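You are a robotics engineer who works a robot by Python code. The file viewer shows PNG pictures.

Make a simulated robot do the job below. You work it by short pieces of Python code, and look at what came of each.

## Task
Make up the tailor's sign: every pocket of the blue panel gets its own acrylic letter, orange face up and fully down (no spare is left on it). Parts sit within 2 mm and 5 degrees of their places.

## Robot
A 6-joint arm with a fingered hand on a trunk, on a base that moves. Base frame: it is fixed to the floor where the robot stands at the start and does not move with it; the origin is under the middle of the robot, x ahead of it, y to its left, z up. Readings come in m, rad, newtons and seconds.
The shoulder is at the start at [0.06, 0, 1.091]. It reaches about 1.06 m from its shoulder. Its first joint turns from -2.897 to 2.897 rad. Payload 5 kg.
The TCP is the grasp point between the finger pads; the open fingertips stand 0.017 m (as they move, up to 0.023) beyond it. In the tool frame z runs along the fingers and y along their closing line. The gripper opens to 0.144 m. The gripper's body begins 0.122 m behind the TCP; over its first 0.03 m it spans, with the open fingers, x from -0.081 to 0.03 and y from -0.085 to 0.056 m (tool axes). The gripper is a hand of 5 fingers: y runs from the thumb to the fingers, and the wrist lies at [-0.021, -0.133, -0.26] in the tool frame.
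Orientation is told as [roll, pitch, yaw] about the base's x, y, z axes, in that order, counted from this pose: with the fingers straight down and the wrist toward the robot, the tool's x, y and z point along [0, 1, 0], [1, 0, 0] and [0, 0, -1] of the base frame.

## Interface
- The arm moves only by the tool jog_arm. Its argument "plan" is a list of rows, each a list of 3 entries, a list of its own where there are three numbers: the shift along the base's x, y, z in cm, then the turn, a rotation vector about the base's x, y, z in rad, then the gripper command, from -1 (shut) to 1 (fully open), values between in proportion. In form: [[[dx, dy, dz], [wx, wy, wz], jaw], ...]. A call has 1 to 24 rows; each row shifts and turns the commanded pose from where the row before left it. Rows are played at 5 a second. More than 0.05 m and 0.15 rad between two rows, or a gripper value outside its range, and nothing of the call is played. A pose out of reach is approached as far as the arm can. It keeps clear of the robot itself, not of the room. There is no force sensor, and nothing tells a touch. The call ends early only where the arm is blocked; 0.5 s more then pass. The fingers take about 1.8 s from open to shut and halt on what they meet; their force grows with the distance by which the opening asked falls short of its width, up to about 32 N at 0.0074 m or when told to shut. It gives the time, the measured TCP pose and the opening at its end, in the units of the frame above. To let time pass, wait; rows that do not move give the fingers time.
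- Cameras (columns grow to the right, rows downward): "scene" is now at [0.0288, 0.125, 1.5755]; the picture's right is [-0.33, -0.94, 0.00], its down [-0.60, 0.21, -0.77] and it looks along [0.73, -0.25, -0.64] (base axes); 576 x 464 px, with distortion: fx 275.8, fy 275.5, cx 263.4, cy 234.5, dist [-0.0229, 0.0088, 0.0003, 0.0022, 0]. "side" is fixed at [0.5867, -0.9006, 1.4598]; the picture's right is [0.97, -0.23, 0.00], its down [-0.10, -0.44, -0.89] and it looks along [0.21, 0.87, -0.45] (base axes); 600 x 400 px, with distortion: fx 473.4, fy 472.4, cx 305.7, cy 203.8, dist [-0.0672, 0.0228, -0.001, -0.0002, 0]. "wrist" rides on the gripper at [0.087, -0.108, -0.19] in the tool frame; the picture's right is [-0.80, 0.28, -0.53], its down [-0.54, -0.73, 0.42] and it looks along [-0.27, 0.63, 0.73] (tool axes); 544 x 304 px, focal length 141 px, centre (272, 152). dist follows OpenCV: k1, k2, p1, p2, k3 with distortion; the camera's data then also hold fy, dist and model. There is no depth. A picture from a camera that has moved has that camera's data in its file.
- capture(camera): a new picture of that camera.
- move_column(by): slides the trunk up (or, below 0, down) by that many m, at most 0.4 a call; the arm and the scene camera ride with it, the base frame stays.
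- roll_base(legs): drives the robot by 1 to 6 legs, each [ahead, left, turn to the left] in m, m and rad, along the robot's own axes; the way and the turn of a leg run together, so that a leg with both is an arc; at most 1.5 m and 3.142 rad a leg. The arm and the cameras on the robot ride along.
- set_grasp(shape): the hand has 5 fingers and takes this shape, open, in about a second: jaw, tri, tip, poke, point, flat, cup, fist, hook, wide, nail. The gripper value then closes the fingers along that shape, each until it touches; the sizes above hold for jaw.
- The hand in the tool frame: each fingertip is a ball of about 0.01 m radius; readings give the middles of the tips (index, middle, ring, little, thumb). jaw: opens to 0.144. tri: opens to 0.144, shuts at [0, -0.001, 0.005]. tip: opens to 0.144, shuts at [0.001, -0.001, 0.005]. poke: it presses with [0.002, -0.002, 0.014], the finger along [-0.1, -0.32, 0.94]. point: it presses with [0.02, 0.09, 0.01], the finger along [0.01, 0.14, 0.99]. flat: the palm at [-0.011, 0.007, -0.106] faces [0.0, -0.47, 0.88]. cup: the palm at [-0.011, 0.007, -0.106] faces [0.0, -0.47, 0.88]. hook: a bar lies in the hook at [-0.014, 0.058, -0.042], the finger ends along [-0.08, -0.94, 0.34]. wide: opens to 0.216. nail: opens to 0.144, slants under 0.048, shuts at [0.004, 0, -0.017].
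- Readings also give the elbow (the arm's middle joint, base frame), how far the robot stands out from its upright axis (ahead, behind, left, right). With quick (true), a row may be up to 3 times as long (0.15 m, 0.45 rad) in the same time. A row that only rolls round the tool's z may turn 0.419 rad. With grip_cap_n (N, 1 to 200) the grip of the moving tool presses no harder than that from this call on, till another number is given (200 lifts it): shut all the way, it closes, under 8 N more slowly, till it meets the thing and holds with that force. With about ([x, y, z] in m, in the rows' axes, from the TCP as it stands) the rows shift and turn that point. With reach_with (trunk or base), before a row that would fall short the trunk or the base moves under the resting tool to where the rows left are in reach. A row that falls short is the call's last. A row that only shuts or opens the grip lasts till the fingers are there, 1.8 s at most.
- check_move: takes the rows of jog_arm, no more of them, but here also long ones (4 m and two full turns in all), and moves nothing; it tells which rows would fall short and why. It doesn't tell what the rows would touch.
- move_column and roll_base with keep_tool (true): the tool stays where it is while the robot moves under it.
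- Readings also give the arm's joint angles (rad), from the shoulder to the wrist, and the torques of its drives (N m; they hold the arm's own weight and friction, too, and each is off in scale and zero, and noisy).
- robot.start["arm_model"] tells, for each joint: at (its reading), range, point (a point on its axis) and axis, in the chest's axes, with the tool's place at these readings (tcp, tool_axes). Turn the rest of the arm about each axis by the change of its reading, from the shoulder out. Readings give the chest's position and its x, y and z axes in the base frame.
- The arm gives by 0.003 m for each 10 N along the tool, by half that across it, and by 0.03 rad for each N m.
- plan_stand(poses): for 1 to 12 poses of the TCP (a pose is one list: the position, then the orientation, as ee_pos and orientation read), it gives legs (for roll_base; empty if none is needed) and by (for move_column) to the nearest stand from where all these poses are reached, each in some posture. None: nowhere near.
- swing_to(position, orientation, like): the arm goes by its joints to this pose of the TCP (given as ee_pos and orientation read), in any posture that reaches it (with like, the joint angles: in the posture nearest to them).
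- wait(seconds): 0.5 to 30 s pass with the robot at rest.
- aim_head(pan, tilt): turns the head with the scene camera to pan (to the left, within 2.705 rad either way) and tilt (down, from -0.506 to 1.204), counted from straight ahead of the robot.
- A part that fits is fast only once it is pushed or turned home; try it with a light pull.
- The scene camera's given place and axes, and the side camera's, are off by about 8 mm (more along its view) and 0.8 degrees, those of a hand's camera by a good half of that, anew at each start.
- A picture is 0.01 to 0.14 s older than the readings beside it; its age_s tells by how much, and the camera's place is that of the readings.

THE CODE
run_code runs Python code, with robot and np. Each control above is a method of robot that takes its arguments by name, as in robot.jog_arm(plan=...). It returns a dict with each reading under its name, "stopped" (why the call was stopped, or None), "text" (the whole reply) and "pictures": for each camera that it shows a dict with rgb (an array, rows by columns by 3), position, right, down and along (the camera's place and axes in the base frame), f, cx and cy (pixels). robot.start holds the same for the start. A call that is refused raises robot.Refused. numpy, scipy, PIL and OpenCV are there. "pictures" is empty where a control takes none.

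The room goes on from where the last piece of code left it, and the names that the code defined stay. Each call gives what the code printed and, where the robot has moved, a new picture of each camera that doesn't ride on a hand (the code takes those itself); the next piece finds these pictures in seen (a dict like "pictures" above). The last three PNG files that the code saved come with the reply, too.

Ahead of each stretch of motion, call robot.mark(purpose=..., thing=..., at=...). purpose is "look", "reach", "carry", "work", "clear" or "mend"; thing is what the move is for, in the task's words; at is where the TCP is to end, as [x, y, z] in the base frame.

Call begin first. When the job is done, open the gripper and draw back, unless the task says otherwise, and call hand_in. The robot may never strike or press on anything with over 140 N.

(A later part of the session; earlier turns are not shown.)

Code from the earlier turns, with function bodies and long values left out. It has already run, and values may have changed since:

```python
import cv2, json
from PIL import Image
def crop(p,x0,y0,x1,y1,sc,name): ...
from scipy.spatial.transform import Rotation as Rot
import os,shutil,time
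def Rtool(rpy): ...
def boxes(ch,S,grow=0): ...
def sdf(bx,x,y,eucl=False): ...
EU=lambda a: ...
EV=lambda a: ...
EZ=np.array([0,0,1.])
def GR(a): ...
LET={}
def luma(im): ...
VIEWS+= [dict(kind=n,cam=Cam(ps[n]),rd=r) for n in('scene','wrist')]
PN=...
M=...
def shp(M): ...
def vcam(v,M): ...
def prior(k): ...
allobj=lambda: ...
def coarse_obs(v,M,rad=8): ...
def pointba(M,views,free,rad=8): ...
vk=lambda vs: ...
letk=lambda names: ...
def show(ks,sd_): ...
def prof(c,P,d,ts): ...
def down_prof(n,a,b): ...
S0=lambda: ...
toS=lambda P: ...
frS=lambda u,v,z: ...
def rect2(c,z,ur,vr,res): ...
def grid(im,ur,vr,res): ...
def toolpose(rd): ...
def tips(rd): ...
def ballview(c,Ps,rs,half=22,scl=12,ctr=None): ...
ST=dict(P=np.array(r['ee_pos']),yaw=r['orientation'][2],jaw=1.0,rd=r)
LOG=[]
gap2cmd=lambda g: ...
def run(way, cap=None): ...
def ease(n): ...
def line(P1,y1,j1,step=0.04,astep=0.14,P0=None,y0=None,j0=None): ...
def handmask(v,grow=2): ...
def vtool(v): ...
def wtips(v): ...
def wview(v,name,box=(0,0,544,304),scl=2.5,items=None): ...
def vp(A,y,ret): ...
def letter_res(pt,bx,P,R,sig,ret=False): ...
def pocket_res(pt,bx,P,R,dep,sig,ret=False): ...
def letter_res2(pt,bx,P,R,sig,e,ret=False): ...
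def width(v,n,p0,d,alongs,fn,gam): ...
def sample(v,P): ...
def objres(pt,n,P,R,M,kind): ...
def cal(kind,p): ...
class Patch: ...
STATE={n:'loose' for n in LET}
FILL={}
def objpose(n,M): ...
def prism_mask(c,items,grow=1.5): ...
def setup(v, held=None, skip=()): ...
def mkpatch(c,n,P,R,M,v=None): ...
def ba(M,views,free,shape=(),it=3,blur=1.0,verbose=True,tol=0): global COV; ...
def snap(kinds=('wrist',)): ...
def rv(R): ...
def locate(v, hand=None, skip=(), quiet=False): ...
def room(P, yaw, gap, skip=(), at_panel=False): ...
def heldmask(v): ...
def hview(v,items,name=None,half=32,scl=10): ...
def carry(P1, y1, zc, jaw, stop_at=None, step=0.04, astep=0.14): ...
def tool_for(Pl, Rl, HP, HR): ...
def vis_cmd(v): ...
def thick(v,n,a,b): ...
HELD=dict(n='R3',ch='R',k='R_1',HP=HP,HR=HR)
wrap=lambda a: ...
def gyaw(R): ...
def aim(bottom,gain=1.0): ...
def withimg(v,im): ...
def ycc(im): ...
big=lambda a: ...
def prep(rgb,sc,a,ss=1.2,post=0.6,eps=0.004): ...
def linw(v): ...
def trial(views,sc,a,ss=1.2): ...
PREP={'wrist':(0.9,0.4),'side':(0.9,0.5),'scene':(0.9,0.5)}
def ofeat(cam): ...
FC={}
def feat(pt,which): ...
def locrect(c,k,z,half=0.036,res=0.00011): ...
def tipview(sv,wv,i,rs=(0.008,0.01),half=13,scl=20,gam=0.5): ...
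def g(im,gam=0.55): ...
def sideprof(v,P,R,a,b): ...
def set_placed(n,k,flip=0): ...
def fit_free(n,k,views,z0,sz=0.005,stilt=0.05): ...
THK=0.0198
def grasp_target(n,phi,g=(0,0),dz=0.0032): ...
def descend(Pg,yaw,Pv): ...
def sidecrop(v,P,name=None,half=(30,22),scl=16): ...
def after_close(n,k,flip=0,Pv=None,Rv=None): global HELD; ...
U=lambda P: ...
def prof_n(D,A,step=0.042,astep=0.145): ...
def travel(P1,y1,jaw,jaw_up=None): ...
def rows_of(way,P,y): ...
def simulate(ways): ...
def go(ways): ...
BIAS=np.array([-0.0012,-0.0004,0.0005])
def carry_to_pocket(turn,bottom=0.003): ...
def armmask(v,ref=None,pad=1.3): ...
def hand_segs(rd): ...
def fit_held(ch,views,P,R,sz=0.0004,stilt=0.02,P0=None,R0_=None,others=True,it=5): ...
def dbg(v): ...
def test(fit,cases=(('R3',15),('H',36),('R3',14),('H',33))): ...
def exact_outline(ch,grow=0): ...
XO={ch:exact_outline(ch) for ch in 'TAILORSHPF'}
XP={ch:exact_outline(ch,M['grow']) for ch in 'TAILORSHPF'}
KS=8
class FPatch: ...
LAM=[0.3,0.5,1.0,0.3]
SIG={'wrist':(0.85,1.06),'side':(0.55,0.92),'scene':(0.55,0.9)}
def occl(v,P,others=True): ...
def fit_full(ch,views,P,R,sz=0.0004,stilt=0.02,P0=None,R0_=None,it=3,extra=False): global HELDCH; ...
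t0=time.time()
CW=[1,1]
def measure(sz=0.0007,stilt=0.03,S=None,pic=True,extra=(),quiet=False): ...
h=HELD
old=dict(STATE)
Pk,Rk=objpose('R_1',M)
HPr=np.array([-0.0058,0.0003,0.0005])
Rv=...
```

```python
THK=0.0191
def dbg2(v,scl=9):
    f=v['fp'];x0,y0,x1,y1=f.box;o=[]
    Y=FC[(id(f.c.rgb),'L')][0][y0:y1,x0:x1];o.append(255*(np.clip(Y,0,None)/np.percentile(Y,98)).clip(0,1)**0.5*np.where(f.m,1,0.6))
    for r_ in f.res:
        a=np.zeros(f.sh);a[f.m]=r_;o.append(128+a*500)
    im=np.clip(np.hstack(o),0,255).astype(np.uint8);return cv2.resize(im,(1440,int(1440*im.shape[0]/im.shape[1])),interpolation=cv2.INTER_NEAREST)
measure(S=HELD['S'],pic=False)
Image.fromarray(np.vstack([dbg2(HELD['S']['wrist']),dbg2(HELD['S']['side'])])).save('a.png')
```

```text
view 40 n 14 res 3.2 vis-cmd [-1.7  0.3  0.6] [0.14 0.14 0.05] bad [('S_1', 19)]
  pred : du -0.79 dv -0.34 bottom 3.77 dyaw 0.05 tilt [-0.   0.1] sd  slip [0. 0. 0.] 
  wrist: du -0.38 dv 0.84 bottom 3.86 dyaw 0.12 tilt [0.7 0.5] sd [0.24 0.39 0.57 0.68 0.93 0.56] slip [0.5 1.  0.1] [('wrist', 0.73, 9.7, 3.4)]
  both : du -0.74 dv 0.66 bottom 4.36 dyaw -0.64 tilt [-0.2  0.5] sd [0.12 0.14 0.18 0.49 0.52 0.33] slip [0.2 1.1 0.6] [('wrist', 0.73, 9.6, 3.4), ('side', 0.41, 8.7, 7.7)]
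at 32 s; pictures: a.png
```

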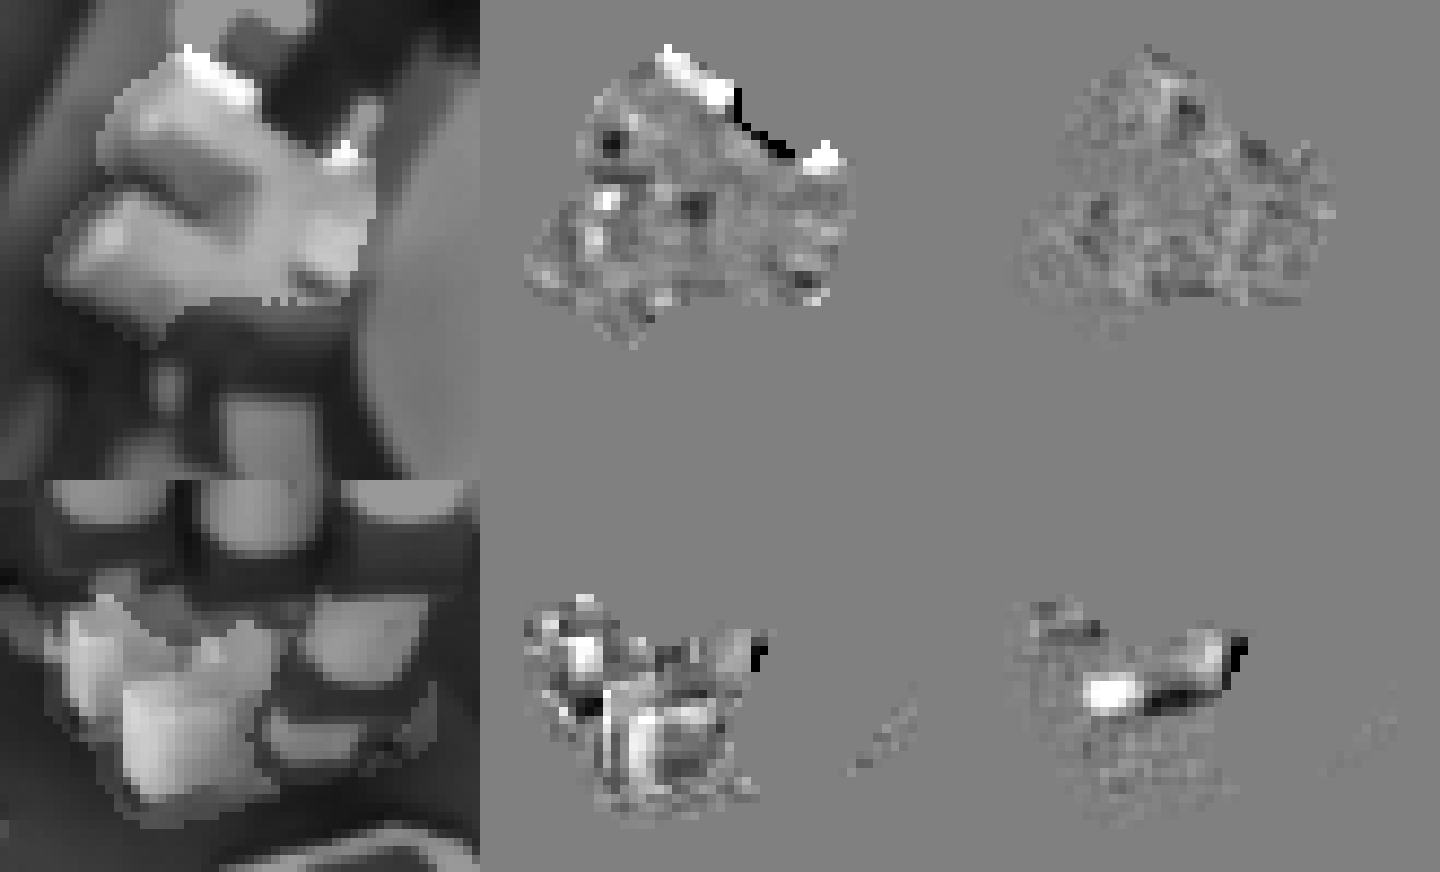

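```python
_hs=hand_segs
def hand_segs(rd):
    near,segs=_hs(rd);a,b,r0,r1=near[0];near[0]=(a,b,0.0085,0.012);a,b,r0,r1=segs[0];segs[0]=(a,b,0.012,0.012);return near,segs
for LAM,sp in(([0.03,0.05,0.5,0.3],7),([0.03,0.05,0.5,0.3],5),([0.005,0.01,0.3,0.2],5)):
    FPatch.__init__.__defaults__=(True,sp);print(LAM,sp);test(fit_full);measure(S=HELD['S'],pic=False,quiet=True)
Image.fromarray(np.vstack([dbg2(HELD['S']['wrist']),dbg2(HELD['S']['side'])])).save('a.png')
```

```text
[0.03, 0.05, 0.5, 0.3] 7
R3 wrist [-0.02  0.35] 0.15 sd [0.12 0.15 0.46] [('wrist', 0.72, 3.7, 2.9)]
   both [ 0.07  0.24 -0.14] [ 0.38 -0.01  0.11] [('wrist', 0.72, 3.7, 2.7), ('side', 0.47, 10.3, 7.5)]
H wrist [-0.14 -0.33] 0.07 sd [0.12 0.13 0.29] [('wrist', 0.79, 3.7, 2.9)]
   both [-0.13 -0.25 -0.05] [-0.42  0.51 -0.12] [('wrist', 0.79, 3.7, 2.9), ('side', 0.91, 7.4, 4.0)]
R3 wrist [0.2 0.3] 0.16 sd [0.12 0.15 0.39] [('wrist', 0.78, 6.0, 3.0)]
H wrist [-0.15 -0.05] 0.09 sd [0.12 0.15 0.29] [('wrist', 0.83, 4.6, 3.2)]
   both [-0.09 -0.12 -0.03] [-0.52  0.05 -0.25] [('wrist', 0.83, 4.6, 3.3), ('side', 0.89, 5.9, 2.8)]
  view 40 n 14 res 3.2 vis-cmd [-1.7  0.3  0.6] [0.14 0.14 0.05] bad [('S_1', 19)]
  wrist: du -0.21 dv 0.43 bottom 3.67 dyaw -0.32 tilt [0.  0.1] sd [0.25 0.41 0.61 0.74 0.88 0.55] slip [ 0.6  0.8 -0.1] [('wrist', 0.73, 6.3, 3.0)]
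  both : du -0.71 dv 0.58 bottom 4.44 dyaw -0.62 tilt [-0.3  0. ] sd [0.1  0.15 0.15 0.46 0.46 0.3 ] slip [0.1 1.  0.7] [('wrist', 0.72, 6.1, 2.9), ('side', 0.39, 6.5, 3.7)]
[0.03, 0.05, 0.5, 0.3] 5
R3 wrist [0.05 0.4 ] 0.11 sd [0.11 0.16 0.48] [('wrist', 0.72, 3.1, 2.6)]
   both [ 0.09  0.22 -0.16] [ 0.04 -0.16 -0.13] [('wrist', 0.72, 3.1, 2.6), ('side', 0.47, 8.5, 4.4)]
H wrist [-0.11 -0.37] -0.01 sd [0.14 0.14 0.32] [('wrist', 0.79, 3.1, 2.8)]
   both [-0.13 -0.27 -0.11] [-0.33  0.37 -0.  ] [('wrist', 0.79, 3.1, 2.8), ('side', 0.91, 6.6, 3.3)]
R3 wrist [0.27 0.23] 0.19 sd [0.15 0.14 0.36] [('wrist', 0.78, 4.3, 2.6)]
H wrist [-0.14 -0.14] 0.01 sd [0.12 0.13 0.29] [('wrist', 0.83, 4.2, 2.5)]
   both [-0.09 -0.14 -0.02] [-0.49  0.06 -0.11] [('wrist', 0.83, 4.1, 2.5), ('side', 0.89, 4.9, 2.3)]
  view 40 n 14 res 3.2 vis-cmd [-1.7  0.3  0.6] [0.14 0.14 0.05] bad [('S_1', 19)]
  wrist: du -0.41 dv 0.57 bottom 3.97 dyaw -0.43 tilt [0.1 0.2] sd [0.2  0.37 0.53 0.73 0.77 0.57] slip [0.4 0.9 0.2] [('wrist', 0.73, 4.8, 2.6)]
  both : du -0.63 dv 0.53 bottom 4.37 dyaw -0.80 tilt [-0.3  0.1] sd [0.1  0.15 0.18 0.43 0.47 0.3 ] slip [0.1 1.  0.6] [('wrist', 0.72, 4.8, 2.6), ('side', 0.39, 4.9, 3.4)]
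[0.005, 0.01, 0.3, 0.2] 5
R3 wrist [0.09 0.43] 0.26 sd [0.13 0.18 0.52] [('wrist', 0.72, 2.4, 2.4)]
   both [ 0.19  0.15 -0.23] [-0.05 -0.32 -0.08] [('wrist', 0.72, 2.3, 2.4), ('side', 0.47, 7.3, 3.8)]
H wrist [-0.06 -0.39] -0.01 sd [0.14 0.16 0.32] [('wrist', 0.79, 2.5, 2.4)]
   both [-0.1  -0.31 -0.14] [-0.35  0.32 -0.03] [('wrist', 0.79, 2.5, 2.4), ('side', 0.91, 6.1, 2.9)]
R3 wrist [0.27 0.2 ] 0.08 sd [0.15 0.16 0.44] [('wrist', 0.78, 3.4, 2.3)]
H wrist [-0.1  -0.11] -0.09 sd [0.13 0.15 0.32] [('wrist', 0.83, 3.1, 2.3)]
   both [-0.08 -0.15 -0.05] [-0.46  0.04 -0.21] [('wrist', 0.83, 3.1, 2.3), ('side', 0.89, 4.6, 2.2)]
  view 40 n 14 res 3.2 vis-cmd [-1.7  0.3  0.6] [0.14 0.14 0.05] bad [('S_1', 19)]
  wrist: du -0.33 dv 0.58 bottom 4.04 dyaw -0.61 tilt [ 0.  -0.1] sd [0.27 0.41 0.58 0.89 0.92 0.68] slip [0.4 0.9 0.3] [('wrist', 0.73, 3.9, 2.4)]
  both : du -0.55 dv 0.52 bottom 4.33 dyaw -0.81 tilt [-0.4 -0.1] sd [0.11 0.17 0.18 0.53 0.57 0.37] slip [0.2 1.  0.6] [('wrist', 0.72, 3.8, 2.4), ('side', 0.4, 4.4, 3.1)]
at 32 s; pictures: a.png
```

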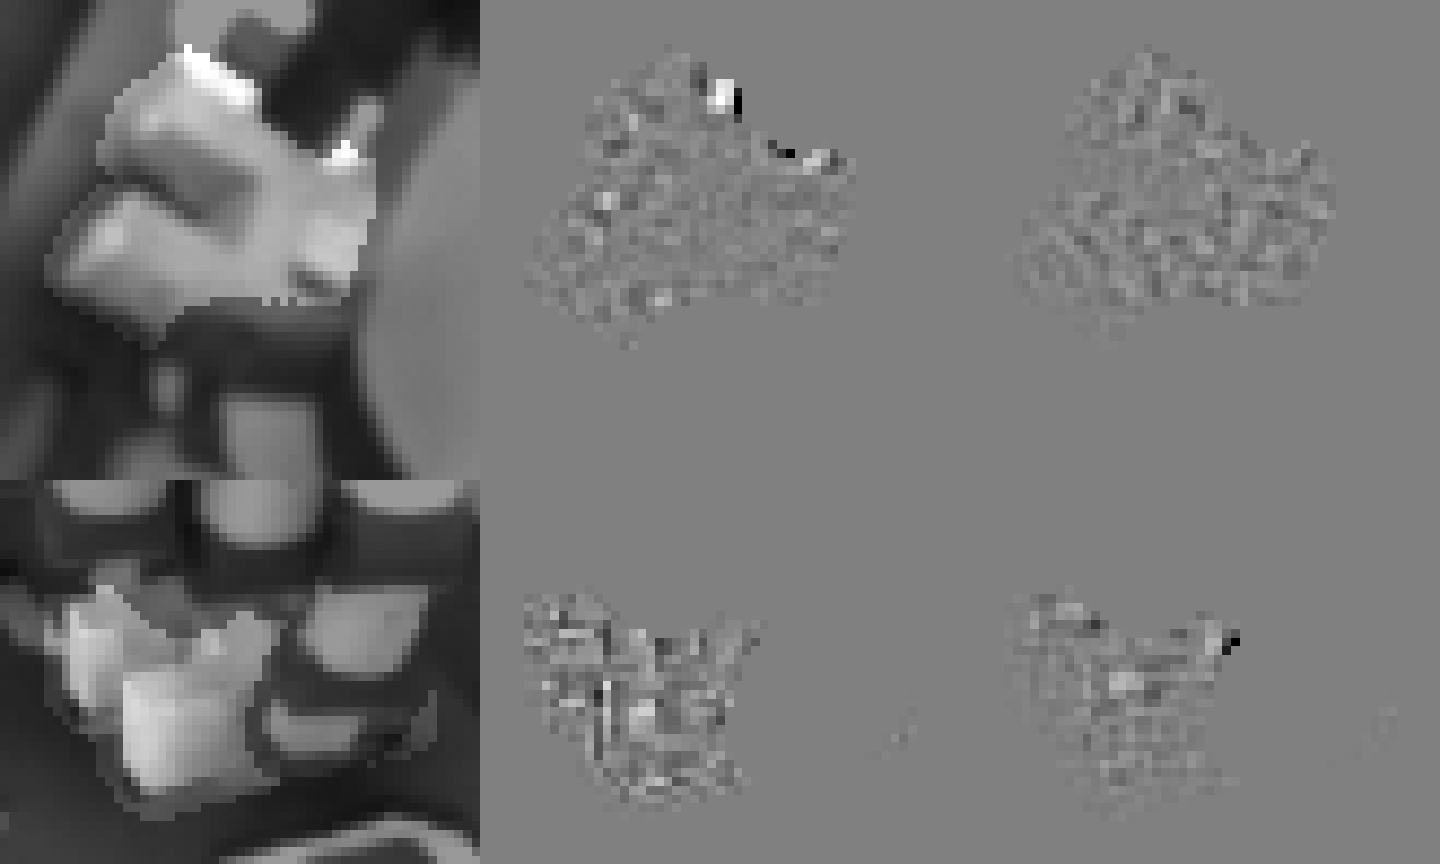

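```python
LAM=[0.015,0.03,0.4,0.25]
measure(S=HELD['S'],pic=False,quiet=True)
P1,y1=aim(0.001);run([(P1,y1,-1.0)]);measure(quiet=True);
```

```text
view 40 n 14 res 3.2 vis-cmd [-1.7  0.3  0.6] [0.14 0.14 0.05] bad [('S_1', 19)]
  wrist: du -0.30 dv 0.48 bottom 3.79 dyaw -0.35 tilt [0.2 0.1] sd [0.19 0.36 0.45 0.87 0.96 0.59] slip [0.5 0.8 0. ] [('wrist', 0.73, 4.3, 2.5)]
  both : du -0.57 dv 0.52 bottom 4.31 dyaw -0.82 tilt [-0.4  0. ] sd [0.1  0.16 0.18 0.51 0.49 0.33] slip [0.2 1.  0.5] [('wrist', 0.72, 4.2, 2.4), ('side', 0.4, 4.6, 3.3)]
t 33.0 n 1 err [-0.4  0.4  0.2] rpy [0.   0.06 0.08] gap 34.6 idx [ 0.4 26.9  5.7] thb [  0.4 -29.    3.4] 
  view 42 n 14 res 3.3 vis-cmd [-1.8 -0.2 -0.2] [ 0.07 -0.12 -0.02] bad [('S_1', 20)]
  wrist: du 0.88 dv -0.15 bottom -0.38 dyaw 0.57 tilt [ 0.7 -0.1] sd [0.2  0.33 0.49 0.76 0.93 0.62] slip [ 0.6  0.7 -0.1] [('wrist', 0.73, 3.9, 2.5)]
  both : du 0.43 dv -0.07 bottom 0.35 dyaw 0.18 tilt [ 0.  -0.1] sd [0.11 0.15 0.18 0.56 0.54 0.33] slip [0.1 1.  0.6] [('wrist', 0.72, 3.9, 2.5), ('side', 0.41, 5.0, 3.0)]
at 33 s; pictures: scene, side, a.png
```

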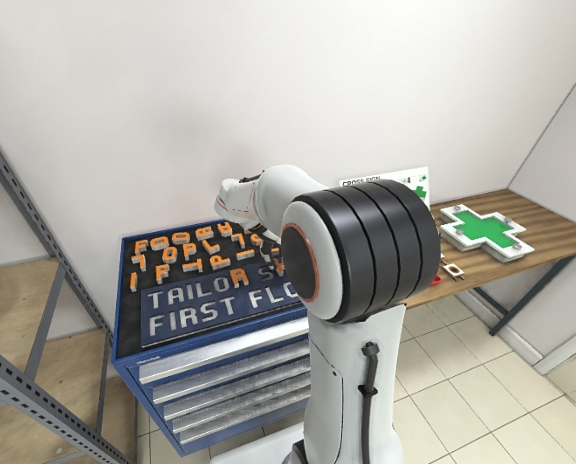

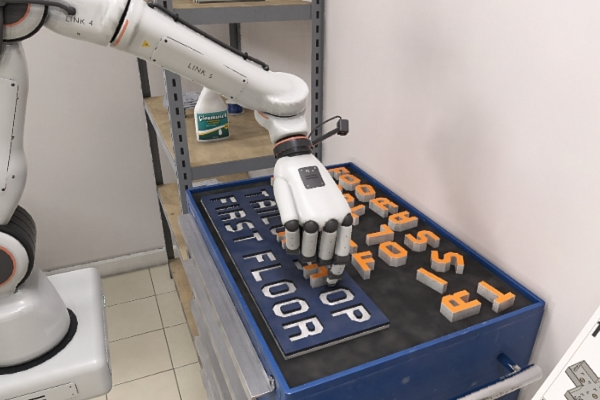

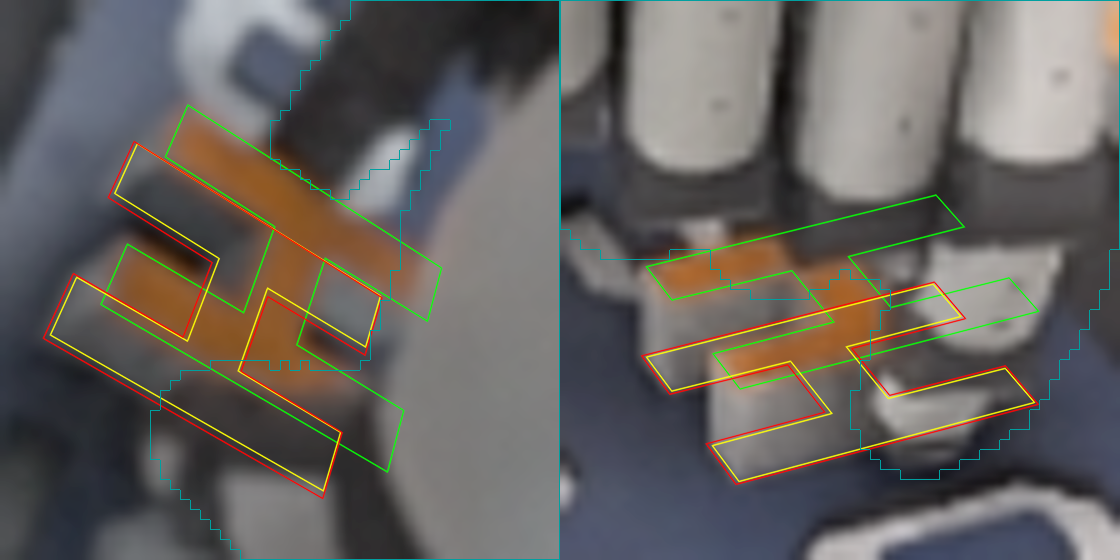

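```python
P1,y1=aim(-0.002,0.8);run([(np.r_[P1[:2],ST['P'][2]],y1,-1.0),(P1,y1,-1.0)]);measure(quiet=True,sz=0.0015);print(ST['rd']['joint torques'],LOG[-2][3]['joint torques'],'tcp over panel',(HELD['Pv'][2]-M['zp'])*1000)
```

```text
t 33.8 n 2 err [ 0.3 -2.3 -0.1] rpy [ 0.   -0.06  0.22] gap 34.6 idx [ 0.4 26.9  5.7] thb [  0.4 -29.    3.4] 
  view 44 n 14 res 3.5 vis-cmd [-1.7 -1.   0.1] [ 0.07 -0.05  0.17] bad [('S_1', 19)]
  wrist: du 1.10 dv -0.08 bottom -2.19 dyaw 0.39 tilt [0.1 0.2] sd [0.29 0.48 0.75 0.81 0.94 0.57] slip [0.5 1.  0.2] [('wrist', 0.73, 3.8, 2.4)]
  both : du 0.91 dv -0.19 bottom -1.80 dyaw -0.12 tilt [-0.7  0.2] sd [0.11 0.15 0.17 0.54 0.5  0.35] slip [0.3 1.1 0.6] [('wrist', 0.72, 3.8, 2.4), ('side', 0.4, 5.5, 2.8)]
[-0.94, -19.76, -2.13, -13.69, -2.17, -0.51, 0.28] [-0.6, -19.95, -1.81, -13.73, -2.17, -0.37, 0.2] tcp over panel 20.28128969982623
at 34 s; pictures: scene, side, a.png
```

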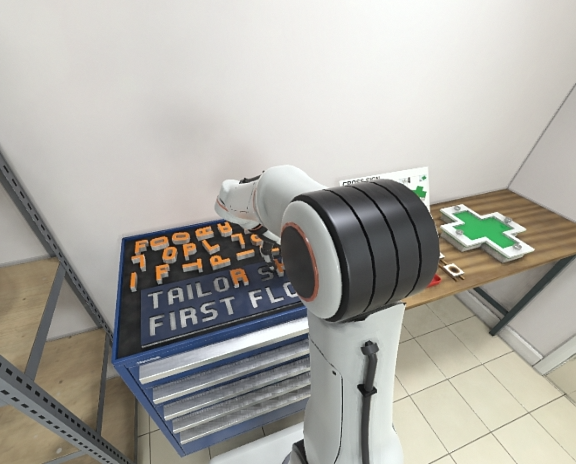

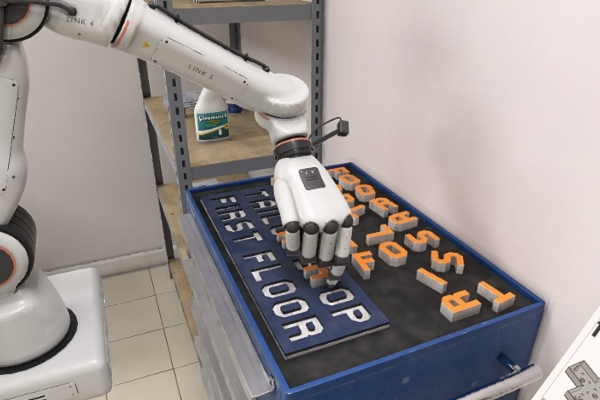

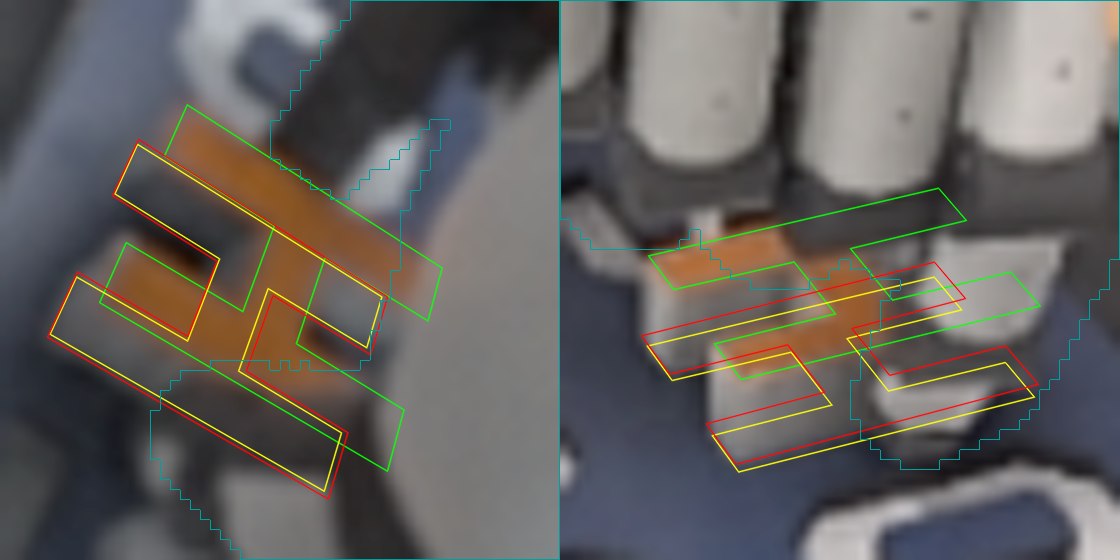

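```python
run([(ST['P']+[0,0.0004,-0.0016],ST['yaw'],-1.0)]);measure(quiet=True,sz=0.0015,pic=False);print(ST['rd']['joint torques'],'tcp over panel',(HELD['Pv'][2]-M['zp'])*1000)
robot.mark(purpose='clear',thing='letter H',at=[float(a) for a in ST['P']])
run([(ST['P'],ST['yaw'],gap2cmd(0.043))]);print(ST['rd']['joint torques'])
measure(sz=0.006,stilt=0.05,quiet=True);print('tcp over panel',(HELD['Pv'][2]-M['zp'])*1000,'top',(HELD['Pl'][2]-M['zp'])*1000)
```

```text
t 34.4 n 1 err [-0.  -0.3  1.5] rpy [ 0.06 -0.11  0.16] gap 34.6 idx [ 0.4 26.9  5.7] thb [  0.4 -29.    3.4] 
  view 46 n 14 res 3.4 vis-cmd [-1.5 -0.8  1.6] [-0.02 -0.12  0.18] bad [('S_1', 20)]
  wrist: du 0.67 dv -0.04 bottom -2.40 dyaw 0.01 tilt [-0.3  0.3] sd [0.27 0.48 0.77 0.74 0.87 0.58] slip [0.5 0.8 0. ] [('wrist', 0.72, 3.8, 2.3)]
  both : du 0.38 dv 0.19 bottom -1.88 dyaw -0.03 tilt [-0.1  0.1] sd [0.1  0.13 0.16 0.47 0.45 0.33] slip [0.2 1.  0.6] [('wrist', 0.72, 3.8, 2.3), ('side', 0.39, 5.4, 2.4)]
[-1.17, -17.89, -2.16, -13.21, -1.85, -0.3, 0.29] tcp over panel 20.20635525551018
t 35.7 n 1 err [-0.1  0.1  1. ] rpy [0.   0.06 0.11] gap 43.9 idx [-0.5 31.5  6.1] thb [ -0.4 -33.1   3.8] 
[0.3, -19.4, -1.45, -12.9, -2.1, -0.48, 0.15]
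  view 48 n 14 res 3.3 vis-cmd [-1.7 -0.2  1.2] [ 0.06 -0.08  0.19] bad [('S_1', 20)]
  wrist: du -0.03 dv 0.02 bottom -5.07 dyaw 0.11 tilt [-0.4 -0.6] sd [0.21 0.51 0.78 0.97 0.9  0.62] slip [ 0.2  1.  -2.2] [('wrist', 0.78, 3.5, 2.1)]
  both : du -0.18 dv -0.10 bottom -5.01 dyaw -0.10 tilt [-0.8 -0.4] sd [0.11 0.14 0.17 0.56 0.52 0.38] slip [ 0.1  1.  -2.1] [('wrist', 0.78, 3.4, 2.1), ('side', 0.49, 6.8, 3.2)]
tcp over panel 19.75654360430623 top 14.090413786293166
at 36 s; pictures: scene, side, a.png
```

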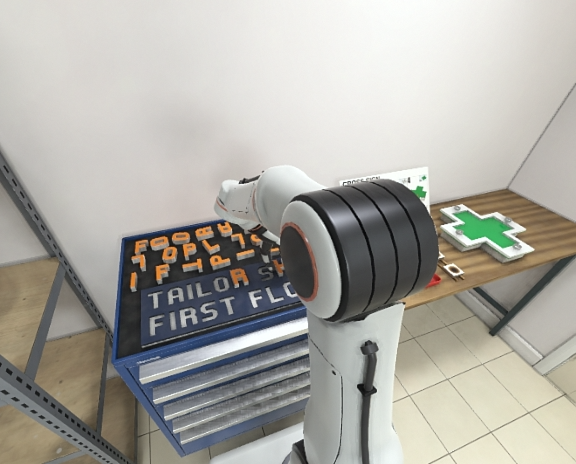

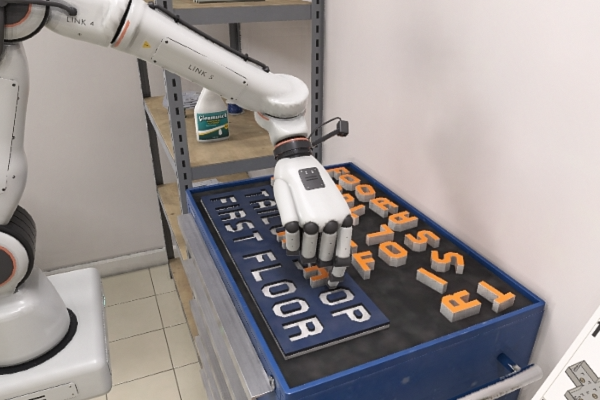

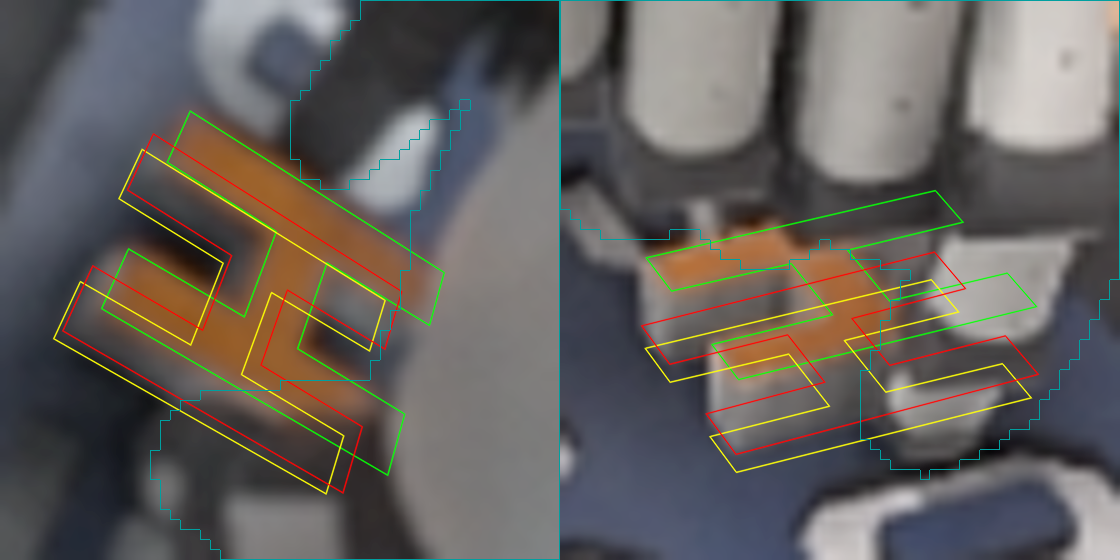

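```python
top=HELD['Pl'].copy();P0=ST['P'].copy();y0=ST['yaw'];ctr=np.r_[(top-BIAS)[:2],0]
robot.mark(purpose='work',thing='letter H, press it fully down',at=[float(a) for a in top+[0,0,0.02]])
run([(P0+[0,0,0.010],y0,ST['jaw']),(np.r_[ctr[:2],top[2]+0.028],y0,ST['jaw']),(np.r_[ctr[:2],top[2]+0.028],y0,gap2cmd(0.004))])
tq0=ST['rd']['joint torques']
run([(np.r_[ctr[:2],top[2]+0.022],y0,ST['jaw']),(np.r_[ctr[:2],top[2]+0.017],y0,ST['jaw'])]);print(tq0,ST['rd']['joint torques'])
S=snap(('wrist','side'));set_placed('H','H_1');Pv,Rv=locate(S['wrist'],skip=['H'],hand=('H',Rv.T@(top-ST['P']),Rv.T@HELD['Rl']));print('tcp over panel',(Pv[2]-M['zp'])*1000)
sidecrop(S['side'],top,'b.png');wview(S['wrist'],'a.png',(220,140,320,230),9,items=[('H',top,HELD['Rl'],0,(0,255,0))]);
```

```text
t 38.1 n 3 err [-1.7 -1.9  0.3] rpy [0.   0.06 0.11] gap 5.8 idx [ 2.1 12.4  5.5] thb [ -0.3 -14.2   4.1] 
t 38.7 n 2 err [-0.8 -1.4  3.2] rpy [ 0.11 -0.06  0.11] gap 5.1 idx [ 2.1 12.4  5.5] thb [ -0.2 -13.    3.6] 
[-0.58, -18.9, -1.82, -14.02, -2.29, -0.45, 0.22] [-0.31, -17.21, -1.49, -11.91, -1.62, -0.3, 0.18]
  view 50 n 15 res 3.5 vis-cmd [-1.6 -0.1  3. ] [ 0.06 -0.1   0.18] bad [('S_1', 16)]
tcp over panel 34.06636992870804
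at 39 s; pictures: scene, side, b.png, a.png
```

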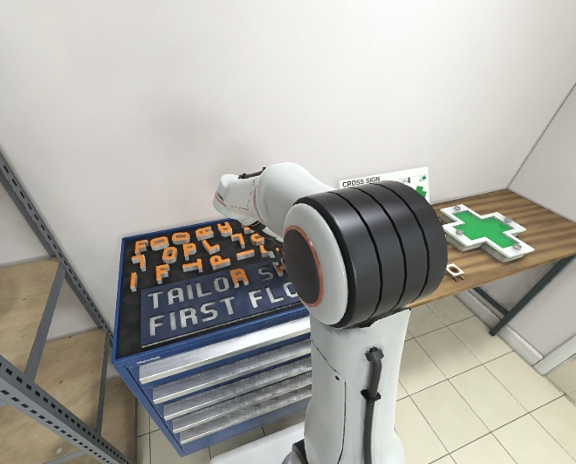

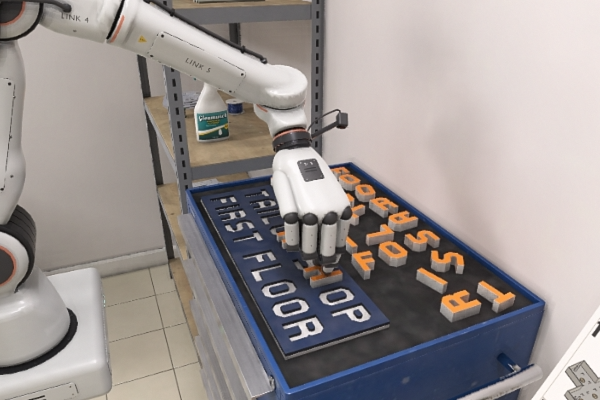

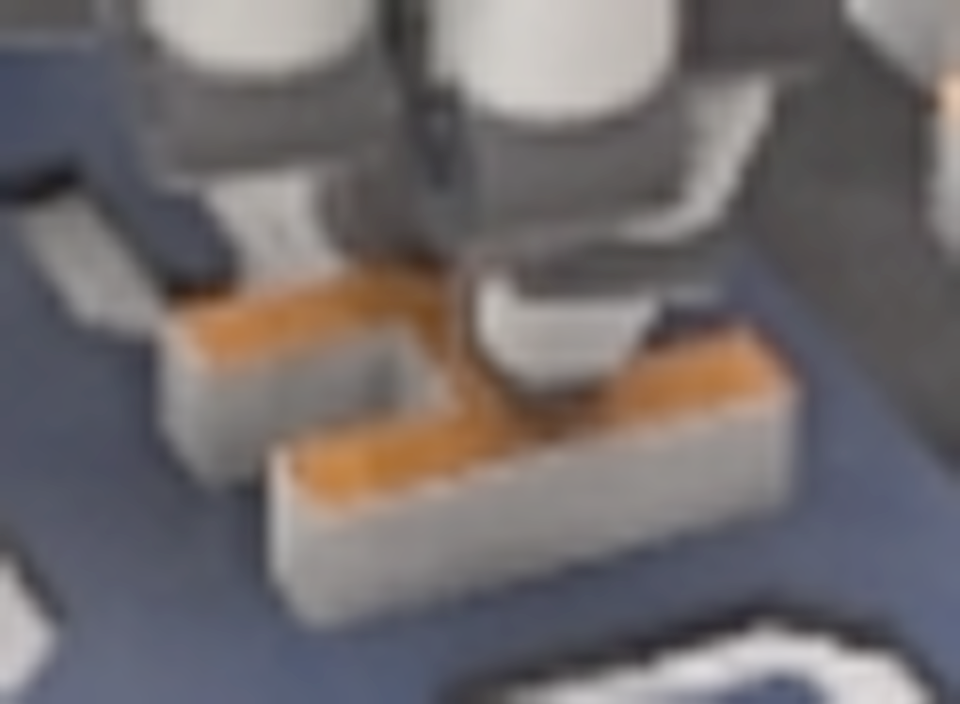

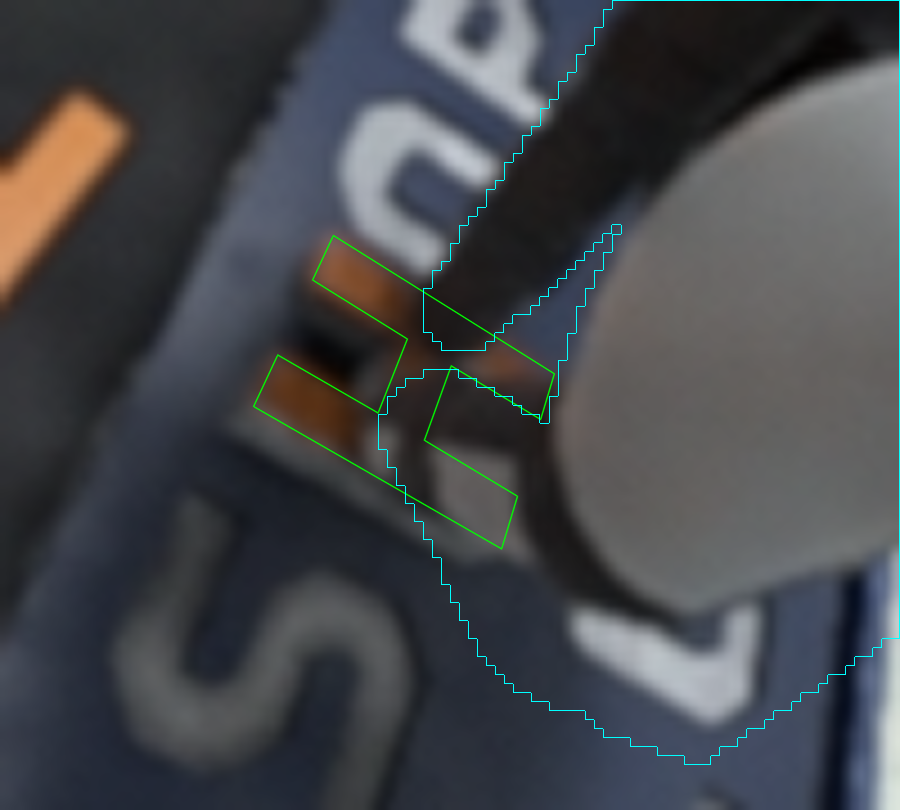

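```python
run([(ST['P']+[0,0,-0.002],y0,ST['jaw']),(ST['P']+[0,0,-0.004],y0,ST['jaw'])]);print(ST['rd']['joint torques'])
S=snap(('wrist','side'));S['wrist']['cmd']=(ST['P']+[0,0,0.006],y0)
_prior=prior
Pv,Rv=locate(S['wrist'],skip=['H'],hand=('H',Rv.T@(top-Pv),Rv.T@HELD['Rl']));print('tcp over panel',(Pv[2]-M['zp'])*1000)
S['side']['tool']=(Pv,Rv);STATE['H']='held'
a=fit_full('H',[S['side']],top,HELD['Rl'],0.0003,0.01);STATE['H']='placed';print(((a[0]-top)*1000).round(2),a[2],a[3])
d=S['side']['cam'].rgb.astype(float)-VIEWS[51]['cam'].rgb;x,y=np.round(vcam(S['side'],M).proj(top)).astype(int)
Image.fromarray(np.hstack([sidecrop(S['side'],top,None,(24,22),14),cv2.resize(np.clip(128+3*d[y-22:y+22,x-24:x+24],0,255).astype(np.uint8),None,fx=14,fy=14)])).save('a.png')
```

```text
t 39.5 n 2 err [ 0.8 -0.8  5.9] rpy [ 0.29 -0.11  0.16] gap 4.9 idx [ 2.1 12.4  5.5] thb [ -1.4 -12.8   4.4] 
[-1.06, -12.64, -2.05, -8.93, -0.55, -0.67, 0.12]
  view 52 n 14 res 3.1 vis-cmd [-0.7 -0.3  0.6] [-0.01 -0.48  0.15] bad [('S_1', 17)]
tcp over panel 33.71276176880178
[-0.11  0.22  0.1 ] [0.21 0.38 0.27 0.38 0.4  0.64] [('side', 0.45, 6.9, 2.4)]
at 39 s; pictures: scene, side, a.png
```

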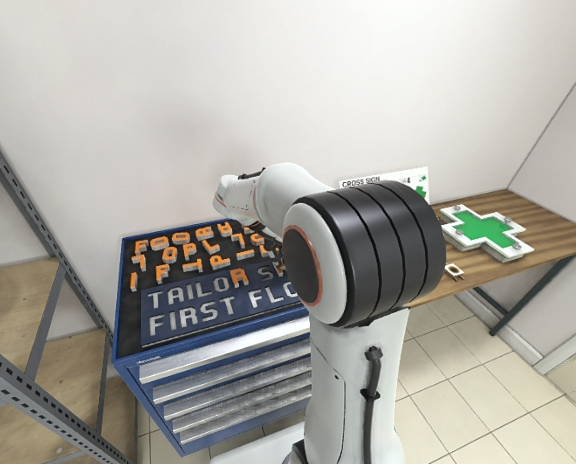

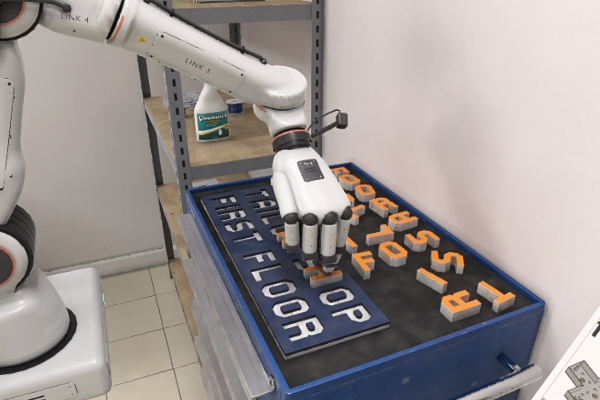

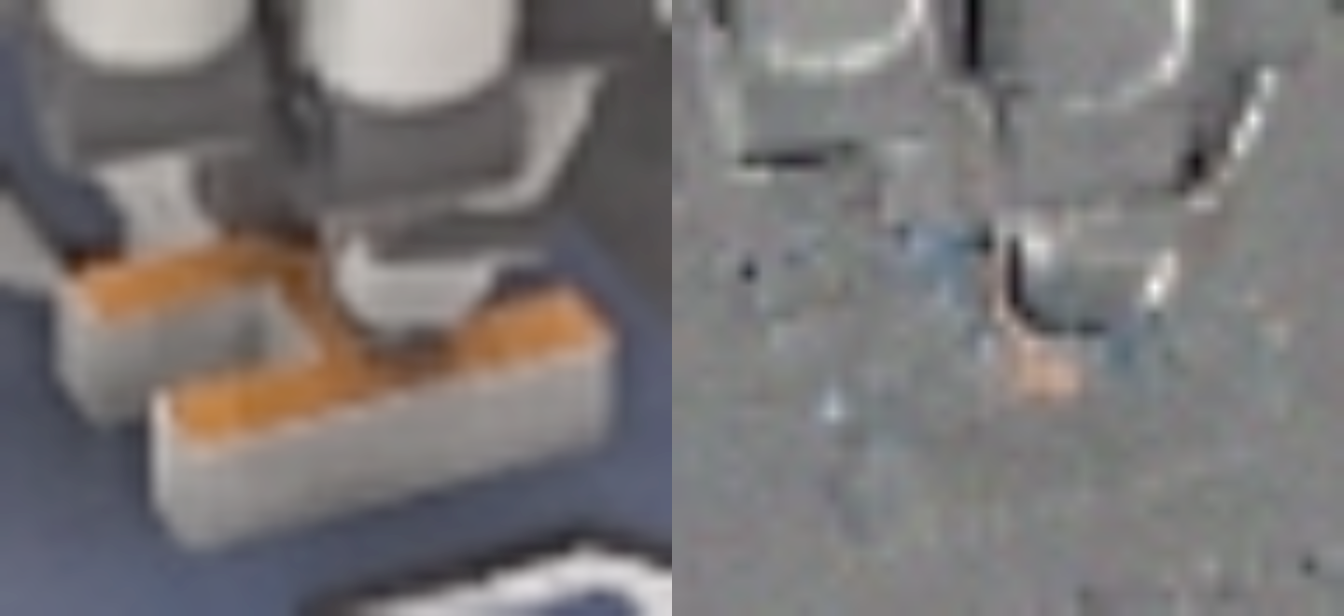

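```python
M['Hq.x'],M['Hq.y'],M['Hq.th']=top[0],top[1],gyaw(HELD['Rl']);THK=0.0192
def room(P,yaw,gap,skip=(),at_panel=False):
    out=[]
    for sg,r_,off in((-1,0.0115,0.0122),(1,0.0105,0.0122)):
        q=P+EV(yaw)*sg*(gap/2+off);best=(99,'')
        for n in LET:
            if n in skip or STATE[n]=='held': continue
            Pl,Rl=objpose(n+('q' if STATE[n]=='placed' else ''),M);l=(q-Pl)@Rl
            best=min(best,(float(sdf(boxes(n[0],shp(M)),l[0],l[1],True))-r_+(0.001 if at_panel else 0),n))
        if not at_panel:
            u,v_,_=toS(q);best=min(best,(min(0.330-abs(u),0.341-v_)-r_+0.003,'rim'),(np.hypot(max(abs(u)-0.275,0),max(v_-0.085,0))-r_+0.002,'panel'))
        out.append((round(float(best[0])*1000,1),best[1]))
    return out
# letter, pocket, hand yaw relative to the glyph, grip point (mm), width (mm), glyph turned over by 180 in its pocket, hand yaw at the pick
PLAN=[('T2','T_1',0,(0,0),56,0,-93),('P2','P_1',-90,(0,9),39.2,0,5),('O4','O_1b',180,(0,0),56,1,-86),('F3','F_2b',-90,(-2.75,0),30.6,0,-5),('F2','F_2a',-90,(-2.75,0),30.6,0,-90),
('O3','O_1a',0,(0,0),56,0,-12),('L2','L_2',0,(-12,0),56,0,16),('S1','S_1',0,(2,0),56,0,0),('R1','R_2b',-90,(0,5),39.2,0,5),('O1','O_2a',-90,(0,0),39.2,0,5),('R2','R_2a',90,(0,5),39.2,0,-90),
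('O2','O_2b',0,(0,0),56,0,76),('S2','S_2',0,(0,0),56,0,-35),('I2','I_2',0,(0,0),56,0,-3),('A','A_1',90,(0,0),39.2,0,-84),('L3','L_1',-90,(-12.45,-2),11.2,0,86),('I3','I_1',180,(0,0),56,1,-88),('T1','T_2',90,(0,3),11.2,0,7)]
def plan_poses(e):
    n,k,phi,g_,w,fl,hy=e;Pg,yaw=grasp_target(n,phi,np.array(g_)/1000,0.0035);yaw=M['pth']+np.radians(hy)+wrap(yaw-M['pth']-np.radians(hy));assert abs(np.degrees(yaw-M['pth'])-hy)<6
    Pk,Rk=objpose(k,M);Rk=GR(M['pth']+np.pi*fl);Pt=Pk+Rk@np.r_[np.array(g_)/1000,0]+[0,0,0.0205];yt=M['pth']+wrap(np.radians(phi)+np.pi*fl+1e-6)
    return Pg,yaw,Pt,yt
def dry(PLAN):
    global ST
    sv=(dict(STATE),dict(FILL),dict(ST),dict(M));ST=dict(ST);ST['rd']=dict(ST['rd'])
    for e in PLAN:
        n,k,phi,g_,w,fl,hy=e;Pg,yaw,Pt,yt=plan_poses(e);r1=room(Pg,yaw,(w+3)/1000,[n]);STATE[n]='held';r2=room(Pt,yt,(w+1)/1000,at_panel=True);set_placed(n,k,np.pi*fl);o=[]
        for P,y in((Pg,yaw),(Pt,yt)):
            ways=travel(P,y,0);sm=simulate(ways);ST['P'],ST['yaw']=P,y;ST['rd']['joint angles']=sm['q'];o.append((sum(map(len,ways)),float(sm['err']),float(sm['smin']),float(sm['dq'])))
        print(n,k,round(np.degrees(yaw-M['pth'])),round(np.degrees(yt-M['pth'])),r1,r2,o,sm['q'])
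    STATE.update(sv[0]);FILL.clear();FILL.update(sv[1]);ST=sv[2];M.clear();M.update(sv[3])
dry(PLAN)
```

```text
T2 T_1 -93 0 [(17.7, 'F2'), (4.3, 'P2')] [(95.0, 'F2'), (15.5, 'F2')] [(15, 0.0, 0.079, 0.1), (20, 0.0, 0.07, 0.12)] [-0.57, 0.07, 0.0, 2.08, -0.84, 0.62, 0.92]
P2 P_1 6 -90 [(4.4, 'panel'), (8.3, 'L2')] [(44.2, 'H'), (109.8, 'H')] [(13, 0.0, 0.047, 0.21), (21, 0.0, 0.049, 0.22)] [0.18, 0.23, 0.0, 1.88, -1.09, 1.23, 1.44]
O4 O_1b -87 0 [(3.3, 'L3'), (21.8, 'I1')] [(25.4, 'P2'), (26.4, 'P2')] [(13, 0.0, 0.089, 0.1), (20, 0.0, 0.057, 0.42)] [0.49, 0.02, 0.0, 2.14, 0.5, 0.57, -1.13]
F3 F_2b -5 -90 [(7.0, 'panel'), (46.6, 'I3')] [(41.5, 'R3'), (52.8, 'R3')] [(10, 0.0, 0.05, 0.21), (20, 0.0, 0.052, 0.34)] [-0.31, 0.03, 0.0, 2.12, -1.09, 1.52, 1.71]
F2 F_2a -90 -90 [(32.7, 'L1'), (36.8, 'O3')] [(46.6, 'T2'), (46.7, 'T2')] [(15, 0.0, 0.065, 0.16), (13, 0.0, 0.065, 0.13)] [-0.78, 0.39, 0.0, 1.66, -1.07, 1.93, 1.83]
O3 O_1a -12 0 [(42.1, 'P1'), (9.5, 'O1')] [(25.2, 'R3'), (26.5, 'R3')] [(18, 0.0, 0.08, 0.13), (14, 0.0, 0.044, 0.13)] [-0.14, -0.1, 0.0, 2.26, -0.34, 0.4, 0.23]
L2 L_2 16 0 [(51.9, 'P1'), (2.9, 'R1')] [(32.9, 'F3'), (14.2, 'F3')] [(12, 0.0, 0.047, 0.18), (16, 0.0, 0.045, 0.11)] [0.25, -0.33, 0.0, 2.46, 0.27, 0.46, -0.67]
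S1 S_1 -1 0 [(27.2, 'L3'), (15.9, 'rim')] [(4.9, 'L2'), (24.2, 'H')] [(16, 0.0, 0.047, 0.13), (15, 0.0, 0.047, 0.13)] [0.23, -0.08, 0.0, 2.24, 0.28, 0.43, -0.67]
R1 R_2b 5 -90 [(33.1, 'P1'), (16.3, 'rim')] [(37.1, 'O4'), (50.7, 'P2')] [(15, 0.0, 0.05, 0.12), (21, 0.0, 0.077, 0.21)] [0.21, 0.01, 0.0, 2.14, -1.1, 1.17, 1.48]
O1 O_2a 4 -90 [(39.8, 'O2'), (22.5, 'rim')] [(6.3, 'L2'), (43.6, 'H')] [(21, 0.0, 0.079, 0.16), (21, 0.0, 0.08, 0.18)] [-0.05, -0.02, 0.0, 2.18, -1.1, 1.35, 1.61]
R2 R_2a -90 90 [(4.2, 'I1'), (4.0, 'rim')] [(65.7, 'O3'), (19.4, 'F2')] [(15, 0.0, 0.081, 0.15), (31, 0.0, 0.058, 0.29)] [-0.09, 0.11, 0.0, 2.03, 0.4, 1.27, -2.22]
O2 O_2b 76 0 [(26.9, 'P1'), (40.6, 'rim')] [(25.4, 'R1'), (1.8, 'O4')] [(16, 0.0, 0.045, 0.19), (20, 0.0, 0.045, 0.23)] [0.59, -0.18, 0.0, 2.34, 0.55, 0.62, -1.28]
S2 S_2 -35 0 [(32.0, 'I1'), (25.9, 'rim')] [(25.4, 'R2'), (27.3, 'O3')] [(16, 0.0, 0.06, 0.27), (19, 0.0, 0.05, 0.12)] [-0.34, -0.3, 0.0, 2.44, -0.63, 0.5, 0.61]
I2 I_2 -2 0 [(11.9, 'panel'), (7.9, 'L1')] [(12.8, 'R2'), (13.8, 'F2')] [(14, 0.0, 0.052, 0.12), (14, 0.0, 0.067, 0.11)] [-0.6, -0.17, 0.0, 2.33, -0.88, 0.63, 0.98]
A A_1 -84 90 [(50.7, 'L3'), (41.9, 'L3')] [(41.5, 'R2'), (5.8, 'T2')] [(18, 0.0, 0.047, 0.22), (30, 0.0, 0.047, 0.31)] [-0.13, 0.3, 0.0, 1.77, 0.37, 1.29, -2.16]
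L3 L_1 86 -90 [(53.2, 'I3'), (58.4, 'I3')] [(15.9, 'A'), (16.6, 'O3')] [(15, 0.0, 0.067, 0.13), (30, 0.0, 0.062, 0.41)] [-0.52, 0.36, 0.0, 1.69, -1.1, 1.76, 1.71]
I3 I_1 -87 0 [(38.9, 'panel'), (43.6, 'panel')] [(1.5, 'R2'), (13.8, 'L3')] [(13, 0.0, 0.102, 0.06), (20, 0.0, 0.055, 0.13)] [-0.37, -0.04, 0.0, 2.2, -0.67, 0.49, 0.68]
T1 T_2 7 90 [(29.5, 'rim'), (32.8, 'rim')] [(32.5, 'F3'), (7.2, 'S2')] [(20, 0.0, 0.057, 0.22), (20, 0.0, 0.072, 0.16)] [0.15, 0.11, 0.0, 2.03, 0.28, 1.43, -2.45]
at 39 s; pictures: none, as the robot has not moved
```

```python
crop(VIEWS[1]['cam'].rgb,130,310,230,400,10,'a.png');crop(VIEWS[3]['cam'].rgb,60,290,170,464,6,'b.png');crop(VIEWS[54]['cam'].rgb if len(VIEWS)>54 else seen['scene']['rgb'],340,150,576,400,4,'c.png')
c1,c3,c0=vcam(VIEWS[1],M),vcam(VIEWS[3],M),vcam(VIEWS[0],M)
for p in((175,440),(160,360),(190,350)): print(p,toS(c1.onz(np.array(p,float),0)).round(3))
def on_v(c,uv,v_):
    d=c.ray(np.array(uv,float));n=EV(M['pth']);t=(v_-(c.pos-S0())@n)/(d@n);return toS(c.pos+t*d).round(3)
def on_u(c,uv,u_):
    d=c.ray(np.array(uv,float));n=EU(M['pth']);t=(u_-(c.pos-S0())@n)/(d@n);return toS(c.pos+t*d).round(3)
for u_ in(-0.48,-0.52,-0.56): print(u_,on_u(c0,(186,170),u_),on_u(c0,(322,150),u_),on_u(c1,(100,335),u_),on_u(c1,(110,270),u_),on_u(c3,(108,330),u_))
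```

```text
(175, 440) [-0.543 -0.104  0.   ]
(160, 360) [-0.516  0.321  0.   ]
(190, 350) [-0.343  0.298  0.   ]
-0.48 [-0.48  -0.081  0.958] [-0.48   0.328  0.956] [-0.48  -0.303  1.179] [-4.800e-01  1.000e-03  1.042e+00] [-0.48   0.235  0.637]
-0.52 [-0.52  -0.075  0.942] [-0.52   0.347  0.939] [-0.52  -0.188  1.037] [-0.52   0.225  0.852] [-0.52   0.314  0.535]
-0.56 [-0.56  -0.07   0.925] [-0.56   0.367  0.923] [-0.56  -0.072  0.895] [-0.56   0.449  0.661] [-0.56   0.393  0.432]
at 39 s; pictures: a.png, b.png, c.png
```

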